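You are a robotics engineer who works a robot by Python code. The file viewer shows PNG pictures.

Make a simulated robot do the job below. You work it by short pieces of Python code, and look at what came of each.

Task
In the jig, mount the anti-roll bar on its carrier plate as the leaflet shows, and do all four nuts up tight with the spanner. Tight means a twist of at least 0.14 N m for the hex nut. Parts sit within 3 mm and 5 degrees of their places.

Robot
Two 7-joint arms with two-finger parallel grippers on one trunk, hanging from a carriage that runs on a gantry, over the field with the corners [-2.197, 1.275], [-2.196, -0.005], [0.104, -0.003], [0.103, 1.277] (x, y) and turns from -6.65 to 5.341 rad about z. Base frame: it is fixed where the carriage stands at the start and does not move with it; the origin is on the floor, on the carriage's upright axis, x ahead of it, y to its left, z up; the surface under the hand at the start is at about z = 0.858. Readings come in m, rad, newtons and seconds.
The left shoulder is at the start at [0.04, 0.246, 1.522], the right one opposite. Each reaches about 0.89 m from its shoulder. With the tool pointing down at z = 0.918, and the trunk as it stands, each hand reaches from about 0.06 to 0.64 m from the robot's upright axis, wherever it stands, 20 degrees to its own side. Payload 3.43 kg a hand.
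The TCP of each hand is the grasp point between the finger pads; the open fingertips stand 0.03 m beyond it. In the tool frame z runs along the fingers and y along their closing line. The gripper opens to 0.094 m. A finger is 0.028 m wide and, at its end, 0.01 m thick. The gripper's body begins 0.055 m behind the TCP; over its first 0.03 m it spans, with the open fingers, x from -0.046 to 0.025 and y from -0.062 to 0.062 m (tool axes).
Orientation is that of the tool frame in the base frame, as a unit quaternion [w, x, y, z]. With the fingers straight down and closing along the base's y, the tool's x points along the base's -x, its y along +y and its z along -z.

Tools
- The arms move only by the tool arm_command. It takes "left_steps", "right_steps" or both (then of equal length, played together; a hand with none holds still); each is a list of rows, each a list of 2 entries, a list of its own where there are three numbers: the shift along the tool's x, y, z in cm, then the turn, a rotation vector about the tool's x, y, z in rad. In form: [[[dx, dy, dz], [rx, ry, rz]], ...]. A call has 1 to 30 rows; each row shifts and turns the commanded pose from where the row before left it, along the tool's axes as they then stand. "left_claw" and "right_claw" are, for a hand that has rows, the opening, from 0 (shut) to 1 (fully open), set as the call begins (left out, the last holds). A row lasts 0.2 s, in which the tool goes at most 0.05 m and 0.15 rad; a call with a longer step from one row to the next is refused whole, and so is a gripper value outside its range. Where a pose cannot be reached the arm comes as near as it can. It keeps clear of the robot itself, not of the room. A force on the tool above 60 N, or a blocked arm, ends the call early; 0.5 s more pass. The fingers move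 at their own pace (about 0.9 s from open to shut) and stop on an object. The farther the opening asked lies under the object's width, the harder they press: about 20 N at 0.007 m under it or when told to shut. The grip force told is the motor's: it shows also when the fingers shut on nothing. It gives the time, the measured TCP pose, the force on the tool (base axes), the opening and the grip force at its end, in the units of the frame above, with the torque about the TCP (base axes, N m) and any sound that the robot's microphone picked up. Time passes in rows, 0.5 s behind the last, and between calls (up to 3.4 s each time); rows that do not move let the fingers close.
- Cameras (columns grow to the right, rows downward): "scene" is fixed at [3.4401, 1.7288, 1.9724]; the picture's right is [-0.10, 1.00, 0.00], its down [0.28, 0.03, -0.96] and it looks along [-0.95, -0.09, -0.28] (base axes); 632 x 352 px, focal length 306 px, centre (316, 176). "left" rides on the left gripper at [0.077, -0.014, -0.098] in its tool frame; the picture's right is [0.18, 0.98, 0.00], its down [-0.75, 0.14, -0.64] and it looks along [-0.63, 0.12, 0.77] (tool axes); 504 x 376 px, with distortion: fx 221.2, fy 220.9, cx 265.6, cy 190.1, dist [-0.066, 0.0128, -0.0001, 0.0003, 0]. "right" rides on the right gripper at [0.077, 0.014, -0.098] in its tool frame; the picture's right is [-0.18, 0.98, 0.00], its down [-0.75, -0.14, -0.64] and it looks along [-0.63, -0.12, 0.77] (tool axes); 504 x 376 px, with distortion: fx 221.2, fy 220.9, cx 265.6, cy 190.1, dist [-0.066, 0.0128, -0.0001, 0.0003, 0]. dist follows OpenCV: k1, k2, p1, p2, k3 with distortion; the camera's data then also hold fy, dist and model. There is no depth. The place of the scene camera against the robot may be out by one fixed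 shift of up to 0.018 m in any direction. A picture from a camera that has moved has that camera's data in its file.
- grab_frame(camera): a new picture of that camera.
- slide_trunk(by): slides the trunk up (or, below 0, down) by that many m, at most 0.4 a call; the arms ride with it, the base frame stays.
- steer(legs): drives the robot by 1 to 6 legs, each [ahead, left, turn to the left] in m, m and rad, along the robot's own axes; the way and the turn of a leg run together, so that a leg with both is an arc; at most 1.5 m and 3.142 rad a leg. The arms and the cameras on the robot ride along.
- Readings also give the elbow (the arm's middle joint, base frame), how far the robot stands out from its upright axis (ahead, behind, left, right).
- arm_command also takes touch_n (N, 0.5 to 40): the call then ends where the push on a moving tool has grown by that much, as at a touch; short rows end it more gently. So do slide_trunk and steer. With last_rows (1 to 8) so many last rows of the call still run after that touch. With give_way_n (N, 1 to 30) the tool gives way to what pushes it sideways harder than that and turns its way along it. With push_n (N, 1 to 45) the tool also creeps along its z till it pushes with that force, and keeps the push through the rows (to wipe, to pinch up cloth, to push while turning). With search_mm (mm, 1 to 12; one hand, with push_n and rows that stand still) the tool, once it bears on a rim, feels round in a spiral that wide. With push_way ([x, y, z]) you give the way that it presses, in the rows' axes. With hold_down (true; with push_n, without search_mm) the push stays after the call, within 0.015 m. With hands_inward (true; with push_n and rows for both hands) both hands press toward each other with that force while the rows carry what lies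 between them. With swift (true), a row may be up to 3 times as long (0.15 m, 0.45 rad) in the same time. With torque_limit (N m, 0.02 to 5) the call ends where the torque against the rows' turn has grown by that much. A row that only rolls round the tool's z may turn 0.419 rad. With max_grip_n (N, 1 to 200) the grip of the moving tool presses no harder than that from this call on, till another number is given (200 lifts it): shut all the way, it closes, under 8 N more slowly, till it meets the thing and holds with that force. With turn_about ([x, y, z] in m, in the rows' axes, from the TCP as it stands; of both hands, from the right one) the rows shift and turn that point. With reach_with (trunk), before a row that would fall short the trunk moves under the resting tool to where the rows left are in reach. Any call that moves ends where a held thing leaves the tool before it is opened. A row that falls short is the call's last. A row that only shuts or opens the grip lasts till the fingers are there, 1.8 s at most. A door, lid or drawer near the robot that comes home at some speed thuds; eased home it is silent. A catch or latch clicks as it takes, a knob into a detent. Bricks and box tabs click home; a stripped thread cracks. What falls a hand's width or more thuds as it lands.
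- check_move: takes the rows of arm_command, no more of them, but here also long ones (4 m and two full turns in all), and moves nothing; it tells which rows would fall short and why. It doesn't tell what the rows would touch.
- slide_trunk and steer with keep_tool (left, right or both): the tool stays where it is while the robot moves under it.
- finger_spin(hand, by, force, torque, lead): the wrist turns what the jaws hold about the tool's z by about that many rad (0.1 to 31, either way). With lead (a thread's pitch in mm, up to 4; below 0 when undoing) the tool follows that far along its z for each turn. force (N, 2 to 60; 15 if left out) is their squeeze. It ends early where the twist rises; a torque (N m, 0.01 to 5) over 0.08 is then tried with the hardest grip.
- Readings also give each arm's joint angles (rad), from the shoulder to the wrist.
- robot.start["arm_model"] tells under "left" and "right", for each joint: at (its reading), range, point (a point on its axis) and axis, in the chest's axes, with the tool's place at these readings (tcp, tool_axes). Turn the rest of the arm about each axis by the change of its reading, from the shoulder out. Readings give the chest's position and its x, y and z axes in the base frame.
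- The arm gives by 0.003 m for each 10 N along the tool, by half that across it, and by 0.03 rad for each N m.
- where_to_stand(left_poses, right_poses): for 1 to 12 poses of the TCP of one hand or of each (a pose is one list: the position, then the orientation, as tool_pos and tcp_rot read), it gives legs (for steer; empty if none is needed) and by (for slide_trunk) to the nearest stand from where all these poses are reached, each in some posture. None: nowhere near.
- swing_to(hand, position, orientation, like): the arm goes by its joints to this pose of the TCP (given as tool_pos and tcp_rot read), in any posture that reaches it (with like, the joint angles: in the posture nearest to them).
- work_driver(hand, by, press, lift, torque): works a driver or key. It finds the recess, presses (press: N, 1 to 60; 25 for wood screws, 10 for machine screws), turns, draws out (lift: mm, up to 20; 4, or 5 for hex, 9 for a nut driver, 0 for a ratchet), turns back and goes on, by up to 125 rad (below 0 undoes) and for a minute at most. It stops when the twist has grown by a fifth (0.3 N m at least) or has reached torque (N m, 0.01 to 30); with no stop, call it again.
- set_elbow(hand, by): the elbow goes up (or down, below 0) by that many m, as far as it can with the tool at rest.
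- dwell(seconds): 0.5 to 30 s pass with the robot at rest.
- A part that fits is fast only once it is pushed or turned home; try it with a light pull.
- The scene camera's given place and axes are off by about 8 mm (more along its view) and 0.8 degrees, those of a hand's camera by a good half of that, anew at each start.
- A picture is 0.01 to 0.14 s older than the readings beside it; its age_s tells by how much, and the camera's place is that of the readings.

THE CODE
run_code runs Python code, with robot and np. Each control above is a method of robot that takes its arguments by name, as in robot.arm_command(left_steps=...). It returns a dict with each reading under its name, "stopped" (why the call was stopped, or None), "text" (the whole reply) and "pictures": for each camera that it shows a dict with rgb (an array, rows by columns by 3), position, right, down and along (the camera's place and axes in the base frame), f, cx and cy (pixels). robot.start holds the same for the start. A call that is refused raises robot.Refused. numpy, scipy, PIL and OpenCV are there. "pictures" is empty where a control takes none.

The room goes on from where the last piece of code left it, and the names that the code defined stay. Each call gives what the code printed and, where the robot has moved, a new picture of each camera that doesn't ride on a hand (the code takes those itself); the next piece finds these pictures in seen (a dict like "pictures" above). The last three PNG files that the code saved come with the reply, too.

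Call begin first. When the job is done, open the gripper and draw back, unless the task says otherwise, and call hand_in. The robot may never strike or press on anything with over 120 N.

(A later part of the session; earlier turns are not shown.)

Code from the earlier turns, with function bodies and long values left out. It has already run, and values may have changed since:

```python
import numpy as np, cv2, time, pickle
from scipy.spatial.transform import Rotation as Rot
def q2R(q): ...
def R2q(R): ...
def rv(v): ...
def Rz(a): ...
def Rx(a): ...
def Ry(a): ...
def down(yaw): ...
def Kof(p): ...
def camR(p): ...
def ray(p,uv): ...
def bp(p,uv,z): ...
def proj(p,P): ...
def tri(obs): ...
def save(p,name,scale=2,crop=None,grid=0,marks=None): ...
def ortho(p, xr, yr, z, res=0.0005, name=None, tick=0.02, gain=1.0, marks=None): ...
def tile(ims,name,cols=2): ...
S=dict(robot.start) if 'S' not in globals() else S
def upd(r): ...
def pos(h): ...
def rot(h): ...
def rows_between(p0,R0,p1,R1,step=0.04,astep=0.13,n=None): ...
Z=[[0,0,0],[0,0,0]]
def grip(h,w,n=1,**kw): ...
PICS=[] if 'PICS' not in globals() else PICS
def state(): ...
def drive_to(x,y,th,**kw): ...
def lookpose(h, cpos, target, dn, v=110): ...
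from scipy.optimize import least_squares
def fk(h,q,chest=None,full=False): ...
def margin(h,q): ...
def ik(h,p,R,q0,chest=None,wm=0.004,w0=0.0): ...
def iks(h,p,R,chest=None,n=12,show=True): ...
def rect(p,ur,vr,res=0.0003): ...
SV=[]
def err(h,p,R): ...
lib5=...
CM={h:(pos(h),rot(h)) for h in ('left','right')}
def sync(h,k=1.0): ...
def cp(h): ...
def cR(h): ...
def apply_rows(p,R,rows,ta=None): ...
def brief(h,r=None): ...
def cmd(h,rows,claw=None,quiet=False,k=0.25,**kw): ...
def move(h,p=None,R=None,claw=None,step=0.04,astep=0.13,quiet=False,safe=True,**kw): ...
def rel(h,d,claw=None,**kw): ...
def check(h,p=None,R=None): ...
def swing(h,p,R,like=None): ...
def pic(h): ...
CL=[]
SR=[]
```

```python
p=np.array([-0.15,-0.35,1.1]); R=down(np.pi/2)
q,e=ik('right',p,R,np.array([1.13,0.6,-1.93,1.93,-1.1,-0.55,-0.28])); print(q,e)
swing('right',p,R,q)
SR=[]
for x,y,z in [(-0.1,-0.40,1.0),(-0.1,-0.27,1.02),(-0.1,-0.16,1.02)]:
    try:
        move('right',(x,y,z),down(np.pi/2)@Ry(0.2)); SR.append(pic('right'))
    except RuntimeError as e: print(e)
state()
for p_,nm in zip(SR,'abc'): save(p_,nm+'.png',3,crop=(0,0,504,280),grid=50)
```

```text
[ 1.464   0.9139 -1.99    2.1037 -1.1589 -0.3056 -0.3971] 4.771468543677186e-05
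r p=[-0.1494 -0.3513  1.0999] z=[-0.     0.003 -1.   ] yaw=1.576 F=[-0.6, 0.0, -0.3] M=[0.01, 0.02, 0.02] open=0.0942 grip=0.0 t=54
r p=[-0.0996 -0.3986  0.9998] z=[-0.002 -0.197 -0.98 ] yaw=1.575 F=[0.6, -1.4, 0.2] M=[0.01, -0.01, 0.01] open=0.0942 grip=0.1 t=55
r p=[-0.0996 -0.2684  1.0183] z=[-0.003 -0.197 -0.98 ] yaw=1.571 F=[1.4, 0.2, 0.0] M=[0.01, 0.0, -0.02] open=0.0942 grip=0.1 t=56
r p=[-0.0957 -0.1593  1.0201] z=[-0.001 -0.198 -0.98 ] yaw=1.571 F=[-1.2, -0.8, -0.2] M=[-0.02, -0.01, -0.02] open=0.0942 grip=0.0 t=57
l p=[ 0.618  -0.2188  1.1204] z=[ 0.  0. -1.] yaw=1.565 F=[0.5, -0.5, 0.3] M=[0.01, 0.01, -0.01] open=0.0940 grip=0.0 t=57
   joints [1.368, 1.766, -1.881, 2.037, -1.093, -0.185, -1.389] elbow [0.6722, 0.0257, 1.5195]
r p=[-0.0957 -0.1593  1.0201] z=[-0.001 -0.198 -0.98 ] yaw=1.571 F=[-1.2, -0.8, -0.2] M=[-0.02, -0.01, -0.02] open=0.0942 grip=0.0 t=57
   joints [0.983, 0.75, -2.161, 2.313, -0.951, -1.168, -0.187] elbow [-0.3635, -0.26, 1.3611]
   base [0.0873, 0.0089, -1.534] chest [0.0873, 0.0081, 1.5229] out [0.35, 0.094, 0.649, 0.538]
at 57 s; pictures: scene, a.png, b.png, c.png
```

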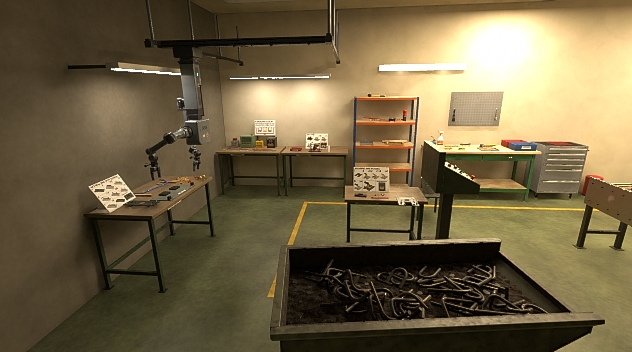

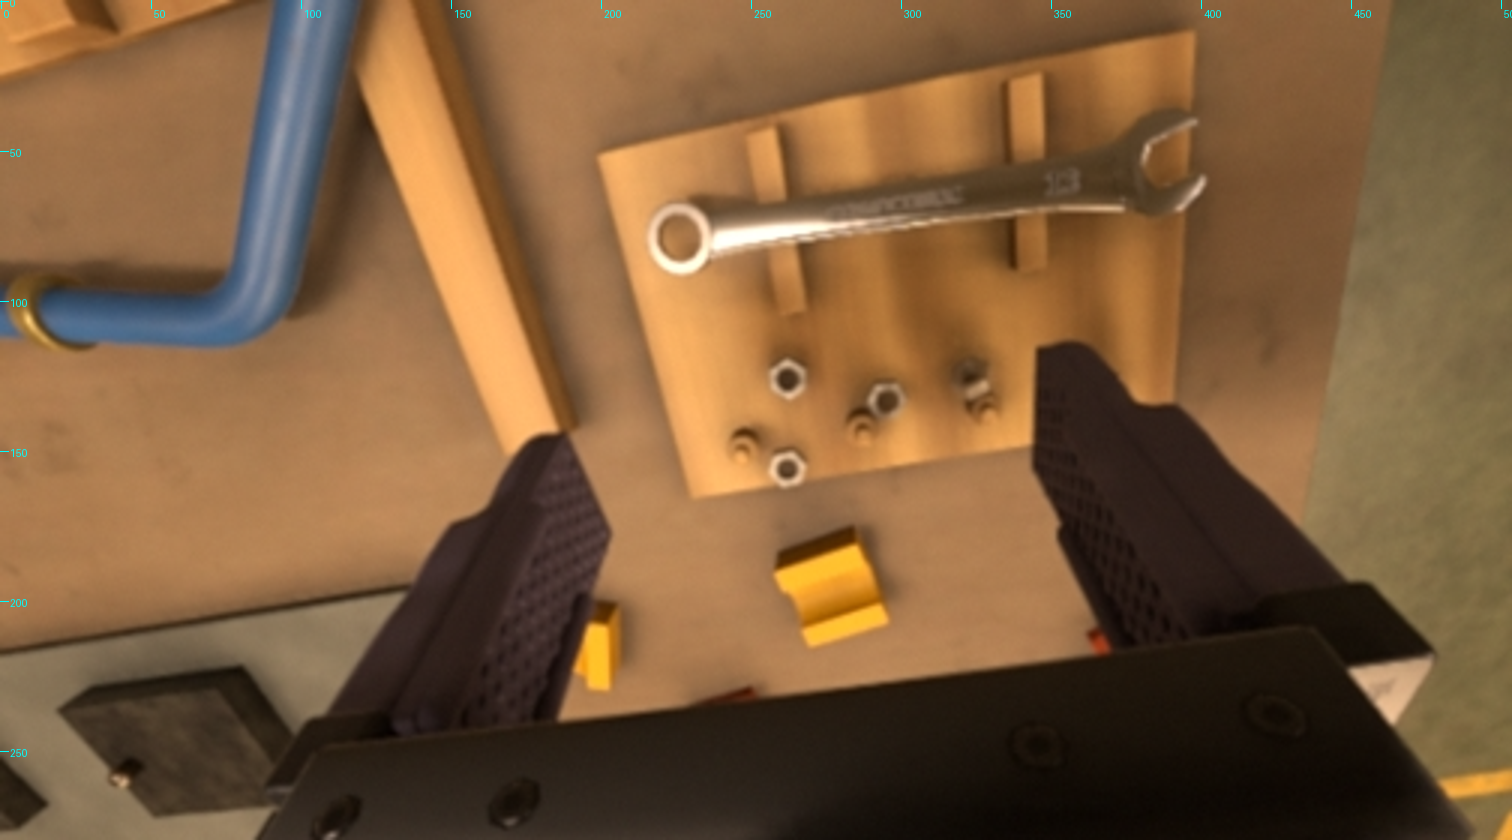

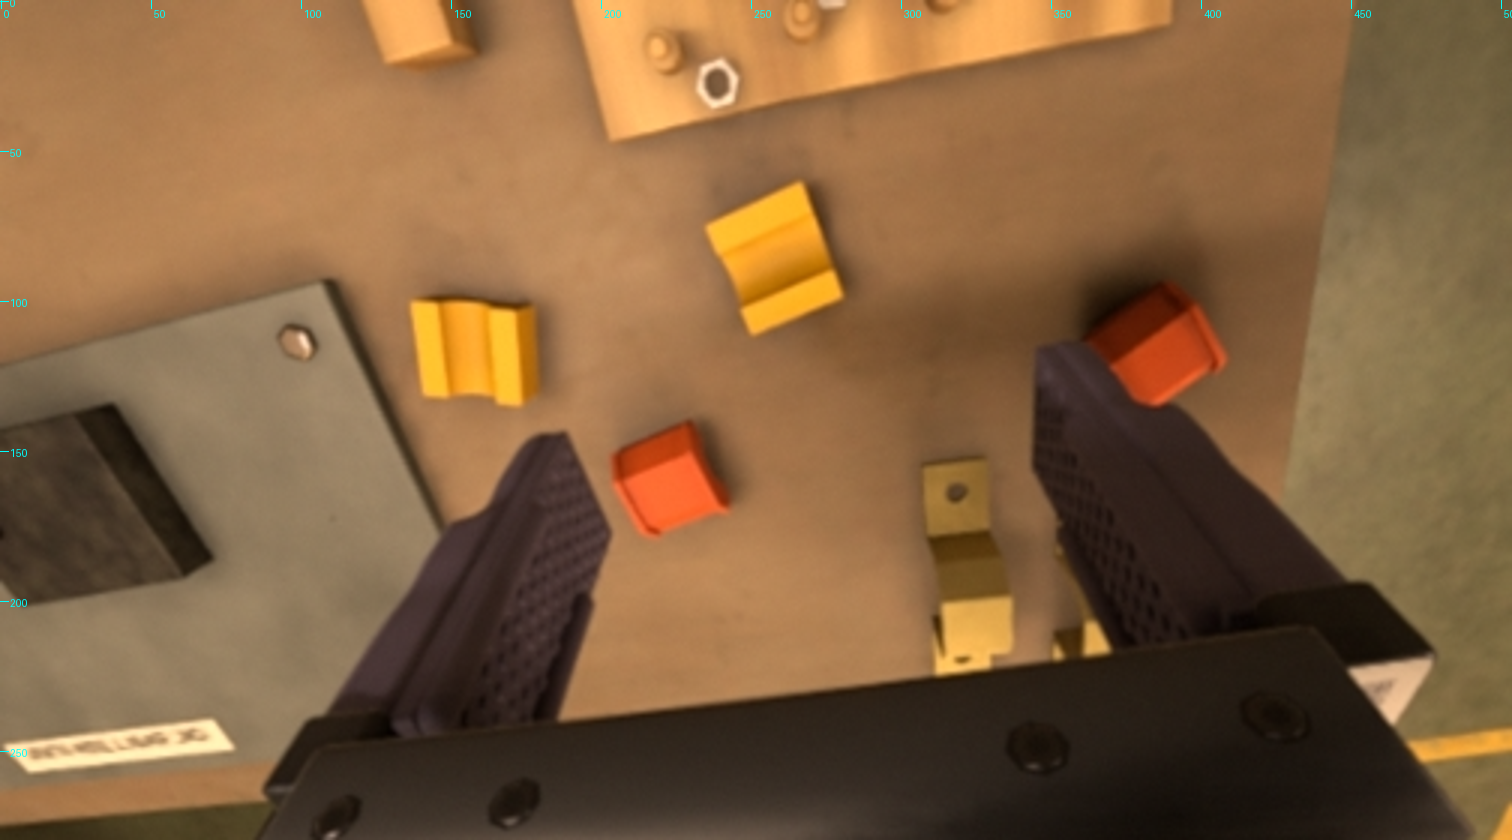

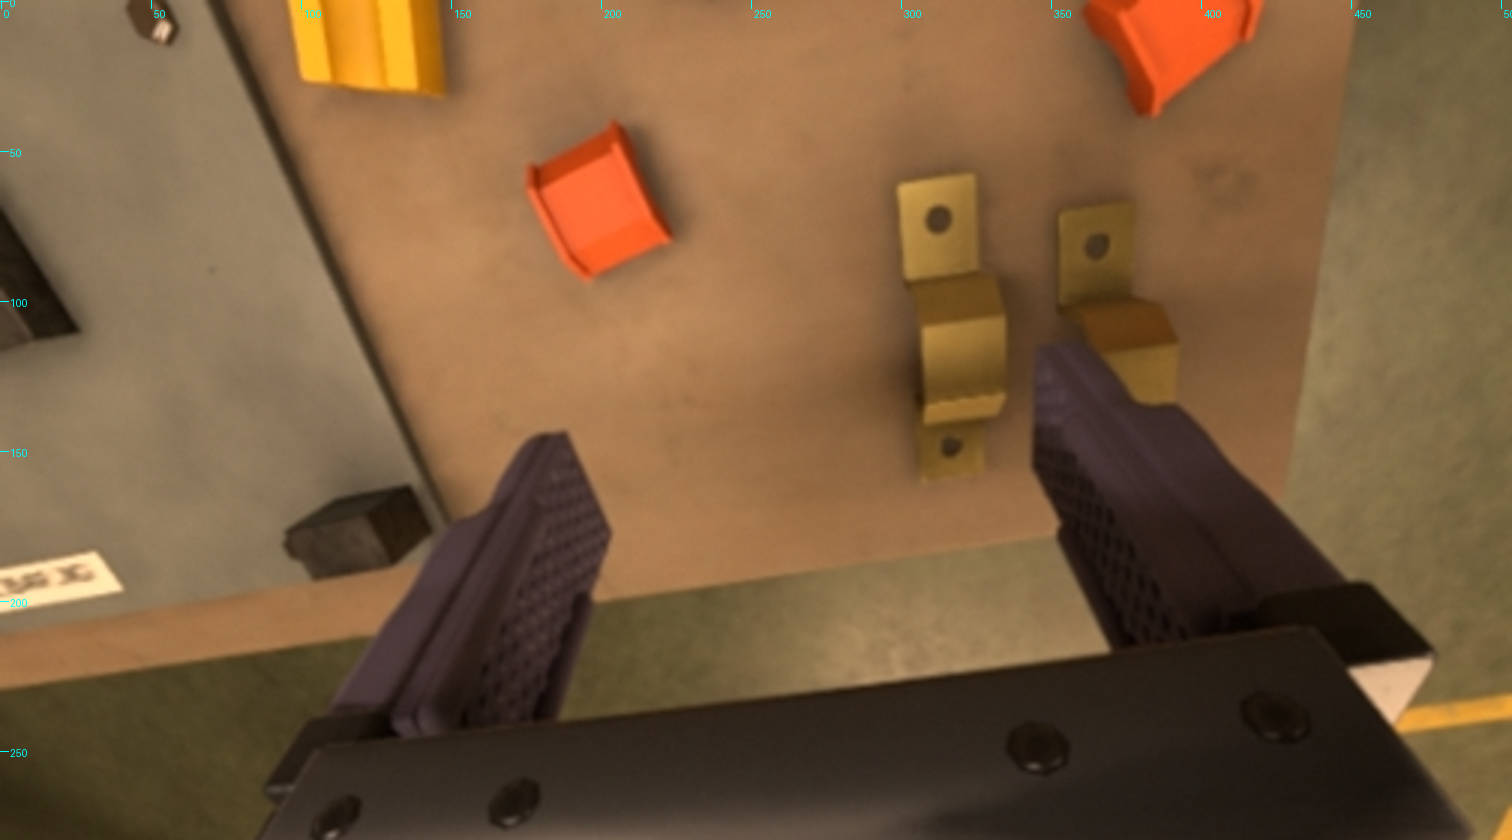

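```python
CR=[]
move('right',(0.1,-0.25,1.06),down(np.pi/2))
for i,(yaw,x,y,z,tilt) in enumerate([(0.5,0.33,-0.2,1.06,0),(0.5,0.33,-0.16,0.98,0.2),(0.25,0.33,-0.22,1.03,0),(0.0,0.35,-0.2,1.05,0.1),(0.0,0.40,-0.19,0.98,0),(0.4,0.32,-0.19,1.0,0),(0.75,0.33,-0.2,1.03,0),(1.0,0.33,-0.2,1.06,0),(1.0,0.32,-0.2,0.98,0.25),(1.25,0.33,-0.2,1.02,0.1),(1.45,0.33,-0.18,1.04,0.1)]):
    try:
        move('right',(x,y,z),down(yaw*np.pi)@Ry(tilt),quiet=True); cmd('right',[Z],quiet=True); print(i,err('right',np.array([x,y,z]),down(yaw*np.pi)@Ry(tilt)),S['right_joint angles']); CR.append(pic('right'))
    except RuntimeError as e: print(i,e)
tile([save(p,None,1) for p in CR],'a.png',3)
```

```text
r p=[ 0.0984 -0.2515  1.0637] z=[-0.    -0.003 -1.   ] yaw=1.568 F=[-0.3, 0.2, 0.3] M=[-0.01, 0.01, -0.02] open=0.0942 grip=0.1 t=59
0 right hand would fall short: row 6 (row 6: joint 2, 5 at its end (1 is at the shoulder); short by 0.041 m and 0.0 rad; no clear posture reaches the last pose from here; it does with the tool turned by [0.0, -0.262, 0.0] rad about the base axes; with reach_with the robot looks for a place from which the rows are in reach)
1 right hand would fall short: row 5, 6, 7 (row 5: the arm would meet the robot's body; short by 0.003 m and 0.0 rad; no clear posture reaches the last pose from here; it does with the tool turned by [0.0, -0.506, 0.105] rad about the base axes; with reach_with the robot looks for a place from which the rows are in reach)
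2 right hand would fall short: row 6, 7 (row 6: the arm would meet the robot's body; short by 0.006 m and 0.017 rad; no clear posture reaches the last pose from here; it does with the tool turned by [-0.192, -0.192, 0.0] rad about the base axes; with reach_with the robot looks for a place from which the rows are in reach)
3 right hand would fall short: row 9, 10, 11, 12, 13 (row 9: joint 2, 5 at its end (1 is at the shoulder); short by 0.008 m and 0.035 rad; no clear posture reaches the last pose from here; it does with the tool turned by [0.367, -0.367, -0.035] rad about the base axes; with reach_with the robot looks for a place from which the rows are in reach)
4 right hand would fall short: row 9, 10, 11, 12, 13 (row 9: the arm would meet the robot's body; short by 0.023 m and 0.105 rad; no clear posture reaches the last pose from here; with reach_with the robot looks for a place from which the rows are in reach)
5 right hand would fall short: row 6 (row 6: the arm would meet the robot's body; short by 0.039 m and 0.052 rad; no clear posture reaches the last pose from here; it does with the tool turned by [-0.087, -0.244, 0.0] rad about the base axes; with reach_with the robot looks for a place from which the rows are in reach)
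6 right hand would fall short: row 6, 7 (row 6: the arm would meet the robot's body; short by 0.008 m and 0.035 rad; no clear posture reaches the last pose from here; it does with the tool turned by [0.192, -0.192, 0.0] rad about the base axes; with reach_with the robot looks for a place from which the rows are in reach)
7 right hand would fall short: row 11, 12, 13 (row 11: joint 2, 5 at its end (1 is at the shoulder); short by 0.006 m and 0.035 rad; no clear posture reaches the last pose from here; it does with the tool turned by [0.192, -0.192, 0.0] rad about the base axes; with reach_with the robot looks for a place from which the rows are in reach)
8 (array([1. , 0. , 0.8]), array([-4. , -0.7, -0.5])) [0.96, -0.349, -1.99, 1.248, -0.922, -0.49, -1.613]
9 right hand would fall short: row 5, 6, 7 (row 5: the arm would meet the robot's body; short by 0.005 m and 0.122 rad; no clear posture reaches the last pose from here; it does with the tool turned by [0.192, -0.192, 0.0] rad about the base axes; with reach_with the robot looks for a place from which the rows are in reach)
10 right hand would fall short: row 6, 7, 8, 9, 10, 11 (row 6: the arm would meet the robot's body; short by 0.003 m and 0.052 rad; no clear posture reaches the last pose from here; it does with the tool turned by [0.157, -0.209, -0.017] rad about the base axes; with reach_with the robot looks for a place from which the rows are in reach)
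at 62 s; pictures: scene, a.png
```

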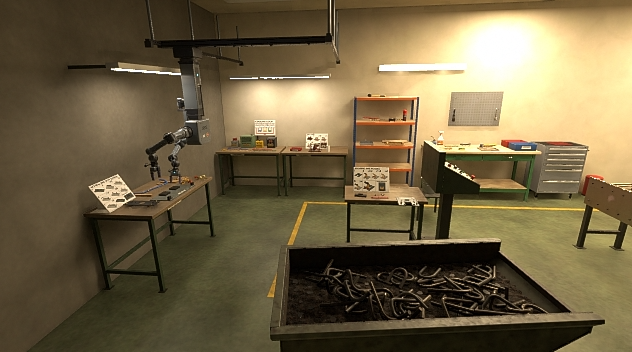

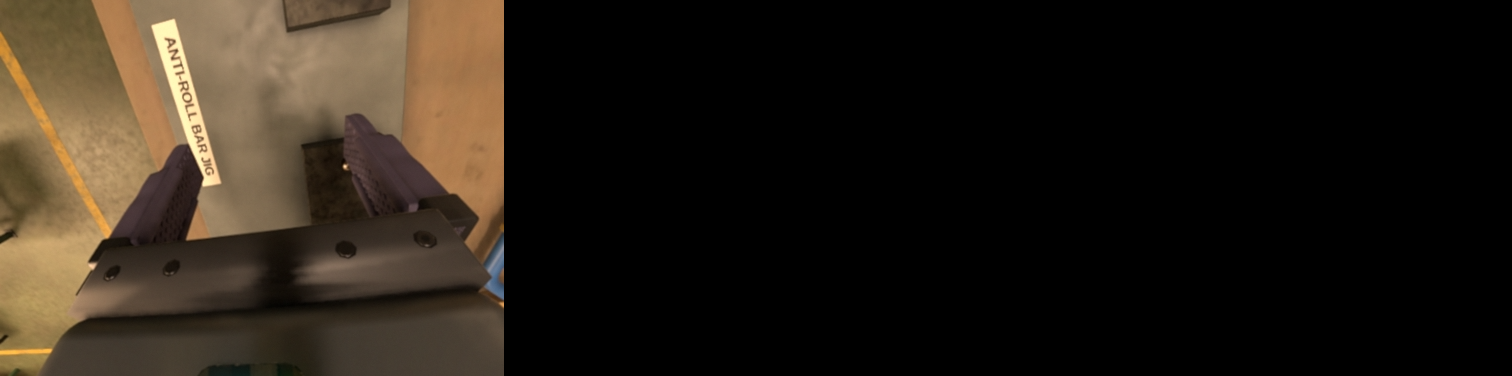

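```python
lib6=r'''
def base_moved(c0,t0,keep=None):
    c1=np.array(S['chest position']); t1=np.arctan2(S['chest axes'][0][1],S['chest axes'][0][0])
    for h in ('left','right'): sync(h)
def drive(x,y,th,**kw):
    for i in range(2):
        x0,y0,t0=S['robot x, y, heading']
        if np.hypot(x-x0,y-y0)<0.01 and abs(th-t0)<0.05: break
        r=drive_to(x,y,th,**kw)
        if r is not None and r.get('stopped'): break
    for h in ('left','right'): sync(h)
def trunk(z,**kw):
    r=upd(robot.slide_trunk(by=float(z-S['chest position'][2]),**kw))
    if r.get('stopped'): print('STOP',r['stopped'])
    for h in ('left','right'): sync(h)
    print('chest',S['chest position'])
def settle(h,n=1): return cmd(h,[Z]*n,quiet=True)
'''
exec(lib6)
move('right',(0.1,-0.28,1.08),down(np.pi*0.6))
drive(0.09,0.01,-0.6); state()
for i,(yaw,x,y,z,tilt) in enumerate([(1.0,0.35,-0.2,1.06,0),(1.25,0.35,-0.2,1.02,0.1),(1.45,0.35,-0.2,1.04,0.1),(1.5,0.38,-0.22,0.98,0.2),(1.1,0.37,-0.2,0.99,0),(0.75,0.35,-0.2,1.03,0),(0.5,0.35,-0.2,1.06,0),(0.5,0.35,-0.17,0.98,0.2),(0.25,0.35,-0.22,1.03,0),(0.0,0.35,-0.2,1.05,0.1),(0.0,0.42,-0.19,0.98,0)]):
    try:
        move('right',(x,y,z),down(yaw*np.pi)@Ry(tilt),quiet=True); cmd('right',[Z],quiet=True); print(i,err('right',np.array([x,y,z]),down(yaw*np.pi)@Ry(tilt)),S['right_joint angles']); CR.append(pic('right'))
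    except RuntimeError as e: print(i,str(e)[:120])
tile([save(p,None,1) for p in CR],'a.png',3)
```

```text
r p=[ 0.0999 -0.2769  1.078 ] z=[-0.001  0.006 -1.   ] yaw=1.887 F=[-1.2, 1.0, 0.1] M=[0.03, 0.0, 0.02] open=0.0942 grip=0.1 t=65
base [0.0856, 0.0069, -0.606]
l p=[0.5867 0.2994 1.1207] z=[ 0.001 -0.003 -1.   ] yaw=2.501 F=[0.1, -0.5, 0.0] M=[0.01, -0.01, 0.04] open=0.0940 grip=0.1 t=68
   joints [1.365, 1.765, -1.887, 2.033, -1.084, -0.185, -1.391] elbow [0.4214, 0.4883, 1.523]
r p=[ 0.3247 -0.1519  1.0794] z=[-0.004  0.003 -1.   ] yaw=2.818 F=[-0.1, 0.5, -0.2] M=[-0.02, -0.01, -0.01] open=0.0942 grip=0.0 t=68
   joints [1.367, 0.099, -1.979, 1.904, -1.229, -0.328, -0.065] elbow [0.2478, -0.406, 1.4452]
   base [0.0856, 0.0069, -0.606] chest [0.0875, 0.0085, 1.5251] out [0.443, 0.094, 0.649, 0.325]
0 (array([-0.6, -1. ,  0.7]), array([-0., -6.,  2.])) [1.403, 0.171, -2.046, 1.815, -1.114, -0.283, -0.56]
1 (array([-0.1,  0.9, -0.7]), array([-3.8,  3.1,  1.2])) [1.422, 0.148, -2.227, 1.782, -0.834, -0.295, -1.396]
2 (array([ 1.2, -1.1, -0.7]), array([0.8, 0.7, 1.2])) [1.468, 0.164, -2.203, 1.798, -0.862, -0.194, -2.018]
3 (array([0.3, 2.4, 1.6]), array([-1.6, -0.1,  1.4])) [1.333, 0.168, -2.217, 1.524, -0.74, -0.058, -2.403]
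4 (array([-0.1, -0.9, -0.3]), array([ 4.6, -3.3, -2.9])) [1.164, 0.157, -1.953, 1.538, -1.105, -0.386, -1.119]
5 (array([-1.6,  1.8, -1.1]), array([-4.5, -0.3, -0.5])) [1.166, 0.23, -1.848, 1.707, -1.253, -0.443, 0.073]
6 (array([-0.4, -1. ,  0.1]), array([-1.4, -4.2,  2.8])) [1.267, 0.225, -1.88, 1.787, -1.262, -0.372, 0.939]
7 (array([1. , 1.8, 1.7]), array([0.2, 7.7, 6.3])) [1.171, -0.065, -2.077, 1.496, -1.253, -0.468, 1.035]
8 (array([-0.9, -0.3, -0.3]), array([ 0.8, -1.8, -3.2])) [1.176, 0.278, -1.847, 1.705, -1.232, -0.428, 1.592]
9 (array([-0.8, -0.6, -0.4]), array([0., 2., 0.])) [1.292, 0.161, -1.932, 1.688, -1.258, -0.241, 2.498]
10 (array([-1.6, -1.5,  0.7]), array([4., 2., 2.])) [1.196, 0.014, -1.997, 1.323, -1.066, -0.26, 2.286]
at 88 s; pictures: scene, a.png
```

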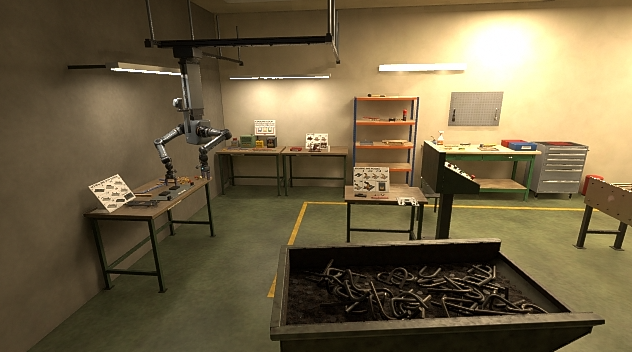

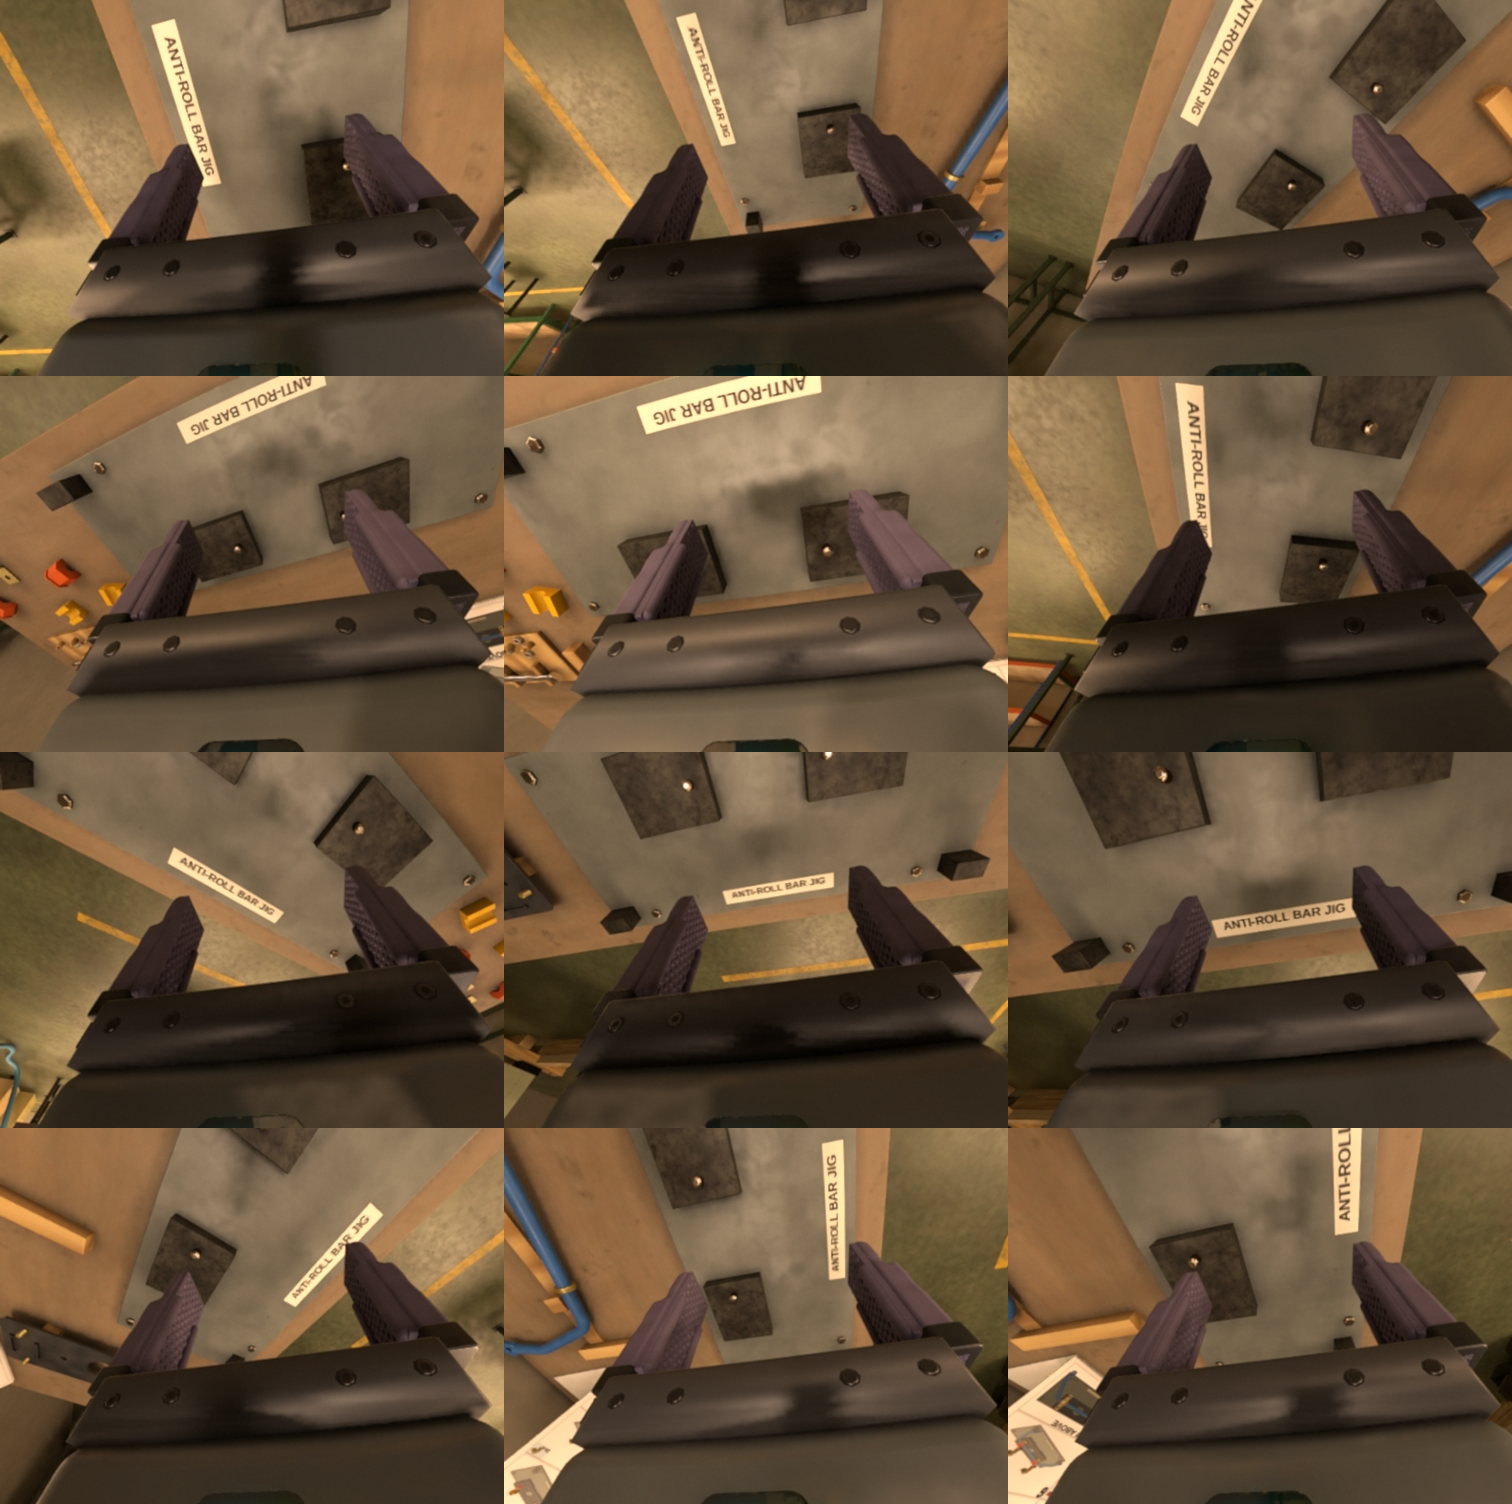

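```python
pickle.dump(PICS,open('pics.pkl','wb'))
ims=[ortho(p_,(0.05,0.65),(-0.35,-0.07),zz,0.0008,tick=0.05,gain=1.5) for p_,zz in [(SV[2],0.858),(CL[5],0.858),(CL[5],0.878),(CL[0],0.878),(CR[6],0.878),(CR[7],0.858)]]
tile(ims,'a.png',2)
```

```text
at 88 s; pictures: a.png
```

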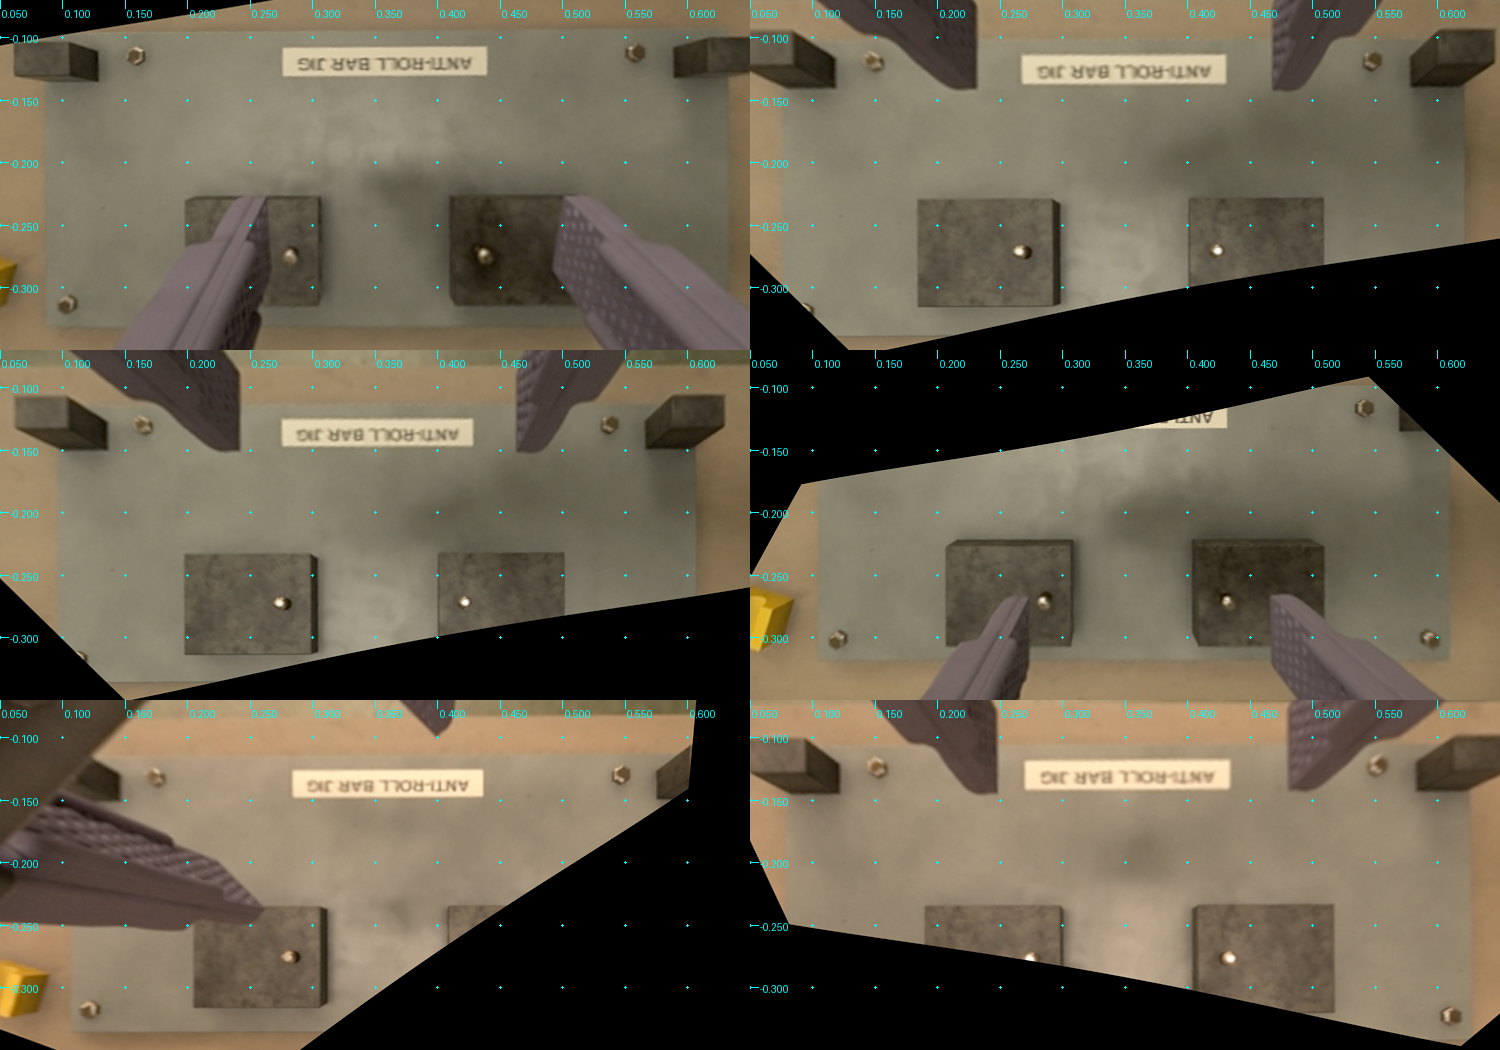

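```python
lib7=r'''
from scipy.ndimage import gaussian_filter, map_coordinates
MASK={}
for h,poly in (('left',[(2,2),(501,2),(501,260),(445,250),(425,235),(388,172),(350,145),(328,180),(348,240),(185,219),(202,165),(202,118),(178,118),(153,141),(108,198),(83,213),(63,258),(2,300)]),
               ('right',[(2,2),(501,2),(501,215),(478,208),(455,190),(392,130),(355,108),(340,113),(340,160),(365,212),(192,235),(208,178),(192,140),(173,141),(146,170),(106,236),(83,253),(2,300)])):
    m=np.zeros((376,504),np.uint8); cv2.fillPoly(m,[np.array(poly,np.int32)],1); MASK[h]=m
def gray(p):
    if 'g' not in p: p['g']=np.log(p['rgb'].astype(np.float32).mean(2)+12)
    return p['g']
def opatch(p,c,half,res,ang=0):
    xs=np.arange(-round(half[0]/res),round(half[0]/res)+1)*res; ys=np.arange(-round(half[1]/res),round(half[1]/res)+1)*res
    X,Y=np.meshgrid(xs,ys); P=np.c_[X.ravel(),Y.ravel(),np.zeros(X.size)]@Rz(ang).T+c
    uv=proj(p,P).astype(np.float32); u=uv[:,0].reshape(X.shape); v=uv[:,1].reshape(X.shape)
    g=cv2.remap(gray(p),u,v,cv2.INTER_CUBIC,borderMode=cv2.BORDER_REPLICATE)
    m=cv2.remap(p.get('mask',MASK[p['cam']]),u,v,cv2.INTER_NEAREST)
    return g,m
def hp(g,res,s=0.004,s0=0.0007): return (gaussian_filter(g,s0/res)-gaussian_filter(g,s/res)).astype(np.float32)
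def match(p,c,half,tmpl,search,res=0.0005):
    g,m=opatch(p,c,(half[0]+search,half[1]+search),res)
    n=int(round(search/res))
    if m[n:-n,n:-n].mean()<0.995: return None
    r=cv2.matchTemplate(hp(g,res),tmpl,cv2.TM_CCOEFF_NORMED)
    j,i=np.unravel_index(r.argmax(),r.shape)
    if i in (0,r.shape[1]-1) or j in (0,r.shape[0]-1): return None
    dx=0.5*(r[j,i-1]-r[j,i+1])/(r[j,i-1]-2*r[j,i]+r[j,i+1]); dy=0.5*(r[j-1,i]-r[j+1,i])/(r[j-1,i]-2*r[j,i]+r[j+1,i])
    X=c+np.array([(i+dx-n)*res,(j+dy-n)*res,0])
    return proj(p,X),float(r[j,i])
def template(p,c,half,res=0.0005):
    pad=0.006; n=int(round(pad/res))
    g,m=opatch(p,c,(half[0]+pad,half[1]+pad),res)
    return hp(g,res)[n:-n,n:-n].copy(), m[n:-n,n:-n].mean()
def raw(p):
    if 'raw' not in p: p['raw']=(np.array(p['position']),camR(p))
    return p['raw']
def setcam(p,c,R):
    raw(p); p['position']=c; p['right'],p['down'],p['along']=R[:,0],R[:,1],R[:,2]
'''
exec(lib7)
NOM={}
for h in ('left','right'):
    ps=[p_ for p_ in PICS if p_['cam']==h]
    t=np.mean([p_['tR'].T@(raw(p_)[0]-p_['tp']) for p_ in ps],0)
    Rm=Rot.from_matrix([p_['tR'].T@raw(p_)[1] for p_ in ps]).mean().as_matrix()
    NOM[h]=(t,Rm); print(h,t,len(ps),np.std([p_['tR'].T@(raw(p_)[0]-p_['tp']) for p_ in ps],0))
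def toolest(p):
    # mean of the tool reading and the tool pose implied by the camera reading
    t,Rm=NOM[p['cam']]; c,Rc=raw(p)
    R2=Rc@Rm.T; R=rv(0.3*Rot.from_matrix(p['tR']@R2.T).as_rotvec())@R2
    return 0.5*(p['tp']+c-R@t),R
VIEWS=[SV[1],SV[2]]+CL+CR
PT=[dict(c=np.array([x,-0.124,0.858]),half=(0.022,0.016)) for x in (0.285,0.33,0.375,0.42)]
ref=CL[5]
for P in PT: P['t'],_=template(ref,P['c'],P['half'])
obs=[]
for k,p_ in enumerate(VIEWS):
    for j,P in enumerate(PT):
        m=match(p_,P['c'],P['half'],P['t'],0.014)
        if m and m[1]>0.6: obs.append((k,j,m[0],m[1]))
print(len(obs),np.round([o[3] for o in obs],2))
```

```text
left [ 0.077  -0.0144 -0.0986] 20 [0.0013 0.0009 0.001 ]
right [ 0.0768  0.0143 -0.0986] 16 [0.0011 0.001  0.001 ]
66 [0.98 0.97 0.96 0.97 0.98 0.93 0.92 0.9  0.91 0.96 0.94 0.9  0.98 0.97 0.94 1.   1.   1.   1.   0.93 0.93 0.98 0.98 0.98 0.99 0.98 0.98 0.98 0.99
 0.93 0.91 0.94 0.92 0.94 0.99 0.98 0.98 0.98 0.96 0.95 0.93 0.94 0.94 0.88 0.94 0.92 0.83 0.93 0.94 0.99 0.97 0.97 0.98 0.99 0.98 0.97 0.98 0.95
 0.94 0.98 0.98 0.94 0.95 0.95 0.86 0.92]
at 88 s; pictures: none, as the robot has not moved
```

```python
lib8=r'''
from scipy.sparse import lil_matrix
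HE={h:np.zeros(6) for h in ('left','right')} if 'HE' not in globals() else HE
def camfrom(h,tp,tR,he=None):
    he=HE[h] if he is None else he
    t,Rm=NOM[h]; return tp+tR@(t+he[:3]), tR@rv(he[3:])@Rm
def fix(p):
    tp,tR=toolest(p); p['ep'],p['eR']=tp,tR
    setcam(p,*camfrom(p['cam'],tp,tR)); return p
def BA(views,pts,obs,sp=0.0006,sr=0.002,spx=0.25,zgroups=None):
    nv=len(views); npt=len(pts); T=[toolest(p) for p in views]
    x0=np.r_[HE['left'],HE['right'],np.zeros(6*nv),np.ravel(pts)]
    byv=[[o for o in obs if o[0]==k] for k in range(nv)]
    def cams(x):
        out=[]
        for k,p in enumerate(views):
            d=x[12+6*k:18+6*k]; he=x[:6] if p['cam']=='left' else x[6:12]
            out.append(camfrom(p['cam'],T[k][0]+d[:3],rv(d[3:])@T[k][1],he))
        return out
    def f(x):
        X=x[12+6*nv:].reshape(-1,3); r=[]
        for k,(c,R) in enumerate(cams(x)):
            if not byv[k]: continue
            p=dict(views[k]); p['position']=c; p['right'],p['down'],p['along']=R.T
            uv=proj(p,X[[o[1] for o in byv[k]]])
            e=(uv-np.array([o[2] for o in byv[k]]))/spx
            r.append((np.sign(e)*np.sqrt(2*4*(np.sqrt(1+e*e/4)-1))).ravel())
        d=x[12:12+6*nv].reshape(-1,6)
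        r+= [(d[:,:3]/sp).ravel(),(d[:,3:]/sr).ravel(),x[[0,1,2,6,7,8]]/0.005,x[[3,4,5,9,10,11]]/0.01,(X-np.array(pts)).ravel()/0.05]
        for g in (zgroups or []): r.append((X[g,2]-X[g,2].mean())/0.0001)
        return np.concatenate(r)
    s=least_squares(f,x0,x_scale=0.001,max_nfev=15)
    cov=np.linalg.inv(s.jac.T@s.jac)
    return s,cams(s.x),np.sqrt(np.diag(cov))
'''
exec(lib8)
def runBA(zg):
    s,cams,sd=BA(VIEWS,[P['c'] for P in PT],obs,zgroups=zg)
    nv=len(VIEWS)
    HE['left']=s.x[:6].copy(); HE['right']=s.x[6:12].copy()
    print('HE',s.x[:12]*1000,'\nsd',sd[:12]*1000)
    d=s.x[12:12+6*nv].reshape(-1,6); print('pose dev',d.std(0)*1000,'px rms',np.sqrt(np.mean(s.fun[:2*len(obs)]**2))*0.25)
    X=s.x[12+6*nv:].reshape(-1,3)
    for P,x in zip(PT,X): P['c']=x.copy()
    for p_,(c,R) in zip(VIEWS,cams): setcam(p_,c,R)
    return X,d
X,d=runBA([[0,1,2,3]]); print(X)
ims=[ortho(p_,(0.05,0.65),(-0.35,-0.07),zz,0.0008,tick=0.05,gain=1.5) for p_,zz in [(SV[2],0.878),(CL[5],0.878),(CL[0],0.878),(CR[6],0.878)]]
tile(ims,'a.png',2)
```

```text
HE [-3.7329 -1.375   1.7738  5.4992 -0.6626  4.3427 -7.5018 -3.0329  3.8106 -3.6499 -5.7081  2.4719] 
sd [0.9425 0.931  1.5797 3.117  3.2008 3.5444 0.971  1.0097 1.5582 3.7034 3.5065 3.7303]
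pose dev [0.26   0.2858 0.0961 0.5879 0.4928 0.2582] px rms 0.04579069837237752
[[ 0.2908 -0.1216  0.8608]
 [ 0.335  -0.1217  0.8608]
 [ 0.3792 -0.1218  0.8608]
 [ 0.4234 -0.122   0.8608]]
at 88 s; pictures: a.png
```

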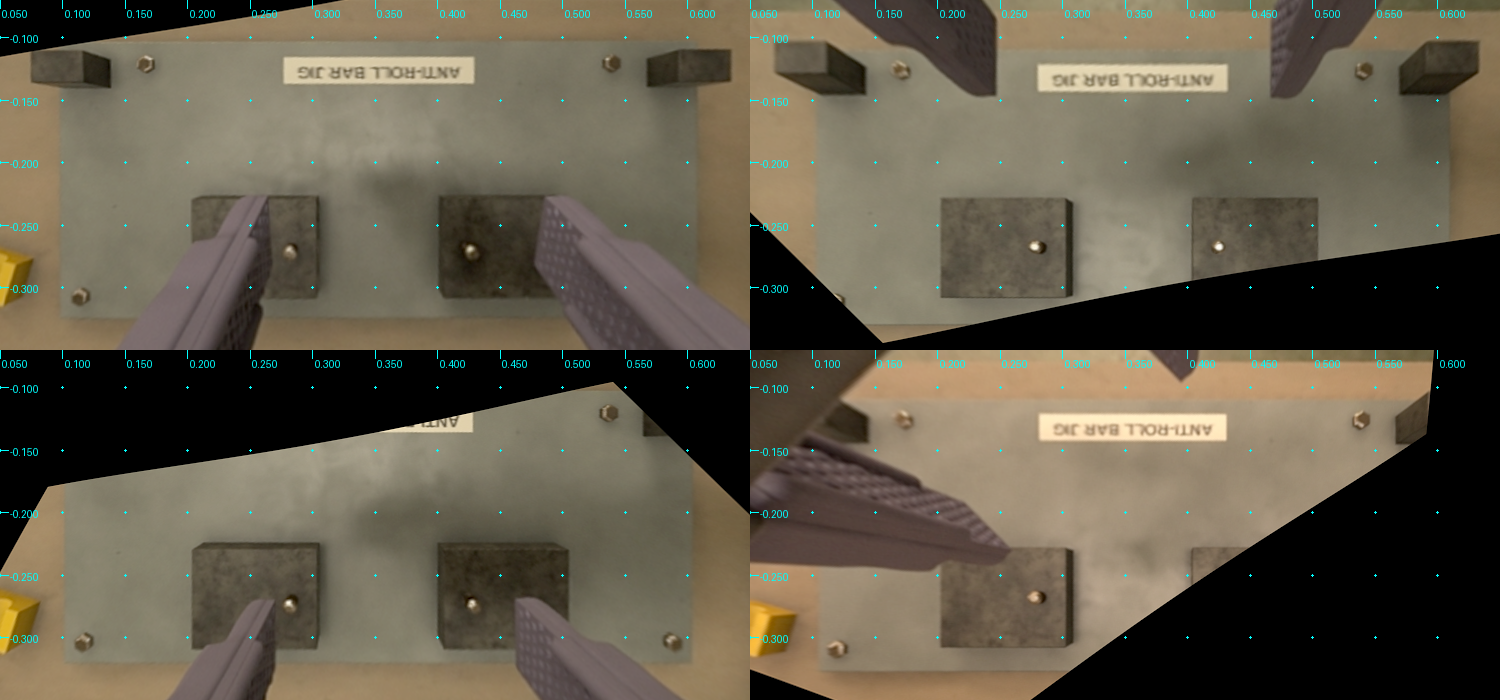

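```python
PT=PT[:4]
for sx in (-1,1):
    for dx,y in [(0.132,-0.246),(0.132,-0.29),(0.10,-0.246),(0.10,-0.29),(0.068,-0.243),(0.068,-0.294)]:
        PT.append(dict(c=np.array([0.353+sx*dx,y,0.878]),half=(0.012,0.009)))
def rebuild(search):
    global obs
    obs=[]
    for j,P in enumerate(PT):
        best=None
        for p_ in VIEWS:
            t,mm=template(p_,P['c'],P['half'])
            if mm<0.999: continue
            d=P['c']-p_['position']; sc_=np.linalg.norm(d)/abs(d[2]/np.linalg.norm(d))*(1 if p_['cam']=='left' else 1.3)
            if best is None or sc_<best[0]: best=(sc_,t)
        P['t']=best[1]
        for k,p_ in enumerate(VIEWS):
            m=match(p_,P['c'],P['half'],P['t'],search)
            if m and m[1]>(0.75 if j<4 else 0.55): obs.append((k,j,m[0],m[1]))
    print(len(obs),np.bincount([o[1] for o in obs]),np.bincount([o[0] for o in obs]))
for it in range(2):
    rebuild(0.004 if it==0 else 0.002)
    X,d=runBA([[0,1,2,3],list(range(4,16))])
print(X)
print(np.round(d*1000,1))
```

```text
185 [14 17 17 11  8  6 13 10 19  9 10  6 10  5 17 13] [ 9  9  7  8 10  6  8 13  6  8  8  6  4  6 14  7  3  8  8 11  6  4 11  5]
HE [-3.0332 -1.9051  1.9133  4.0777 -2.8282  4.1664 -7.0106 -2.5484  3.8863 -1.7534 -7.4813  2.6349] 
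sd [0.4686 0.4116 1.3972 1.3979 1.5075 3.0385 0.4094 0.4798 1.3868 1.6033 1.3834 3.1302]
pose dev [0.3142 0.3614 0.2723 0.6167 0.541  0.7249] px rms 0.05845688303836244
185 [14 17 17 11  8  6 13  9 19 10 10  6 10  5 17 13] [ 9 10  7  8 10  5  8 13  6  8  8  6  4  6 14  7  3  8  8 11  6  4 11  5]
HE [-3.0227 -1.9016  1.8818  4.0594 -2.8283  4.2232 -6.9901 -2.5345  3.8487 -1.7308 -7.545   2.6816] 
sd [0.4721 0.4122 1.3964 1.3978 1.5219 3.0415 0.4091 0.4796 1.3861 1.6023 1.3827 3.132 ]
pose dev [0.3157 0.3602 0.2769 0.6245 0.5418 0.7442] px rms 0.05864614387611376
[[ 0.2905 -0.1215  0.8607]
 [ 0.335  -0.1216  0.8607]
 [ 0.3792 -0.1218  0.8607]
 [ 0.4238 -0.1218  0.8607]
 [ 0.2223 -0.2464  0.8803]
 [ 0.2227 -0.2898  0.8803]
 [ 0.2539 -0.2464  0.8803]
 [ 0.2545 -0.2897  0.8804]
 [ 0.2858 -0.2433  0.8803]
 [ 0.2865 -0.2933  0.8803]
 [ 0.4847 -0.2454  0.8803]
 [ 0.4848 -0.2891  0.8803]
 [ 0.4527 -0.2452  0.8803]
 [ 0.4517 -0.2894  0.8803]
 [ 0.4197 -0.2427  0.8803]
 [ 0.4199 -0.2934  0.8804]]
[[ 0.  -0.  -0.1  0.2 -0.6  0.4]
 [-0.4  0.4 -0.3  0.9  0.8 -1.3]
 [-0.2  0.3  0.   0.6  0.6  0. ]
 [ 0.7 -0.2  0.2 -0.4 -1.   0.4]
 [ 0.2  0.4 -0.   0.7 -0.   0. ]
 [-0.5  0.3 -0.1  0.5  0.9 -0.3]
 [-0.6 -0.4 -0.2 -0.7  1.   0.5]
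 [-0.2  0.4 -0.3  0.4  0.3 -0.2]
 [ 0.  -0.3  0.8 -0.3 -0.2  0.9]
 [ 0.5 -0.2 -0.2 -0.6 -1.   0.4]
 [-0.1  0.1  0.3  0.4 -0.   0.4]
 [ 0.5  0.1  0.2  0.3 -0.8 -1.4]
 [ 0.2 -0.4 -0.4 -0.6 -0.3  0.4]
 [-0.   0.1 -0.2 -0.   0.  -0.3]
 [-0.4 -0.2  0.4 -0.4  0.2 -1.1]
 [-0.   0.2  0.2  0.5  0.  -1. ]
 [-0.4 -0.1  0.1 -0.   0.4 -0.6]
 [-0.2  0.2 -0.2  0.2  0.2 -0. ]
 [ 0.2 -1.  -0.3 -1.7 -0.2  0.7]
 [-0.1  0.3 -0.1  0.9  0.4  0.3]
 [ 0.1  0.3 -0.1  0.6 -0.4  0. ]
 [ 0.2 -0.7  0.4 -0.7 -0.6 -1. ]
 [ 0.2  0.4  0.1  0.4 -0.3  1.5]
 [ 0.2  0.1 -0.1 -0.4  0.   1.1]]
at 88 s; pictures: none, as the robot has not moved
```

```python
move('right',(0.46,-0.268,0.95),down(np.pi*0.5),claw=0)
settle('right',3); pc=pic('right'); save(pc,'a.png',2)
move('right',(0.46,-0.268,0.917))
r=rel('right',(0,0,-0.014),step=0.001,touch_n=3,safe=False); print(r['text'][:600])
r=upd(robot.dwell(seconds=1)); brief('right',r)
rel('right',(0,0,0.05))
```

```text
r p=[ 0.4611 -0.2672  0.9521] z=[ 0.006  0.003 -1.   ] yaw=1.571 F=[0.5, 0.0, 0.3] M=[0.0, 0.01, -0.01] open=0.0000 grip=15.4 t=91
r p=[ 0.4621 -0.2673  0.9169] z=[ 0.003 -0.003 -1.   ] yaw=1.571 F=[-0.1, 0.4, 0.7] M=[0.01, 0.02, -0.01] open=0.0000 grip=15.1 t=92
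  (off by 0.0067 m 0.003 rad)
r p=[ 0.461  -0.2683  0.9096] z=[ 0.003 -0.003 -1.   ] yaw=1.569 F=[-0.5, -0.9, -0.6] M=[-0.03, -0.03, 0.02] open=0.0000 grip=15.1 t=95 STOP:stopped in row 10 (right hand): the force on the tool changed by as much as was asked; the commanded pose now lies on the row's line, as far along as the tool got {'stopped in row 10 (right hand)': "the force on the tool changed by as much as was asked; the commanded pose now lies on the row's line, as far along as the tool got"}
time: 94.8
left_tool_pos: [0.5879, 0.2989, 1.119]
left_tcp_rot: [0.0, 0.949, -0.315, 0.0]
left_ft_force: [-0.5, -1.0, 0.6]
left_moment: [0.0, 0.0, 0.05]
left_opening: 0.094
left_grip_force: 0.1
left_joint angles: [1.365, 1.761, -1.888, 2.032, -1.08, -0.187, -1.391]
left_elbow: [0.423, 0.4855, 1.5224]
right_tool_pos: [0.461, -0.2683, 0.9096]
right_tcp_rot: [0.0, -0.707, 0.708, -0.002]
right_ft_force: [-0.5, -0.9, -0.6]
right_moment: [-0.03, -0.03, 0.02]
right_opening: 0.0
right_grip_force: 15.1
right_joint angles: [1.107, -0.091, -2.161, 0.824, -0.871, -0.017, 0.449]
right_elbow: [0.2515, -0.33
r p=[ 0.461  -0.2682  0.9096] z=[ 0.004 -0.004 -1.   ] yaw=1.571 F=[-0.1, -0.3, -0.9] M=[0.02, 0.0, 0.0] open=0.0000 grip=15.1 t=96 {'left_mean force': [-0.12, -0.1, -0.35], 'right_mean force': [-0.04, -0.19, 0.08]}
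r p=[ 0.4618 -0.2669  0.9623] z=[ 0.004 -0.004 -1.   ] yaw=1.571 F=[-0.1, -0.2, 0.3] M=[0.01, 0.0, 0.0] open=0.0000 grip=15.3 t=96
at 97 s; pictures: scene, a.png
```

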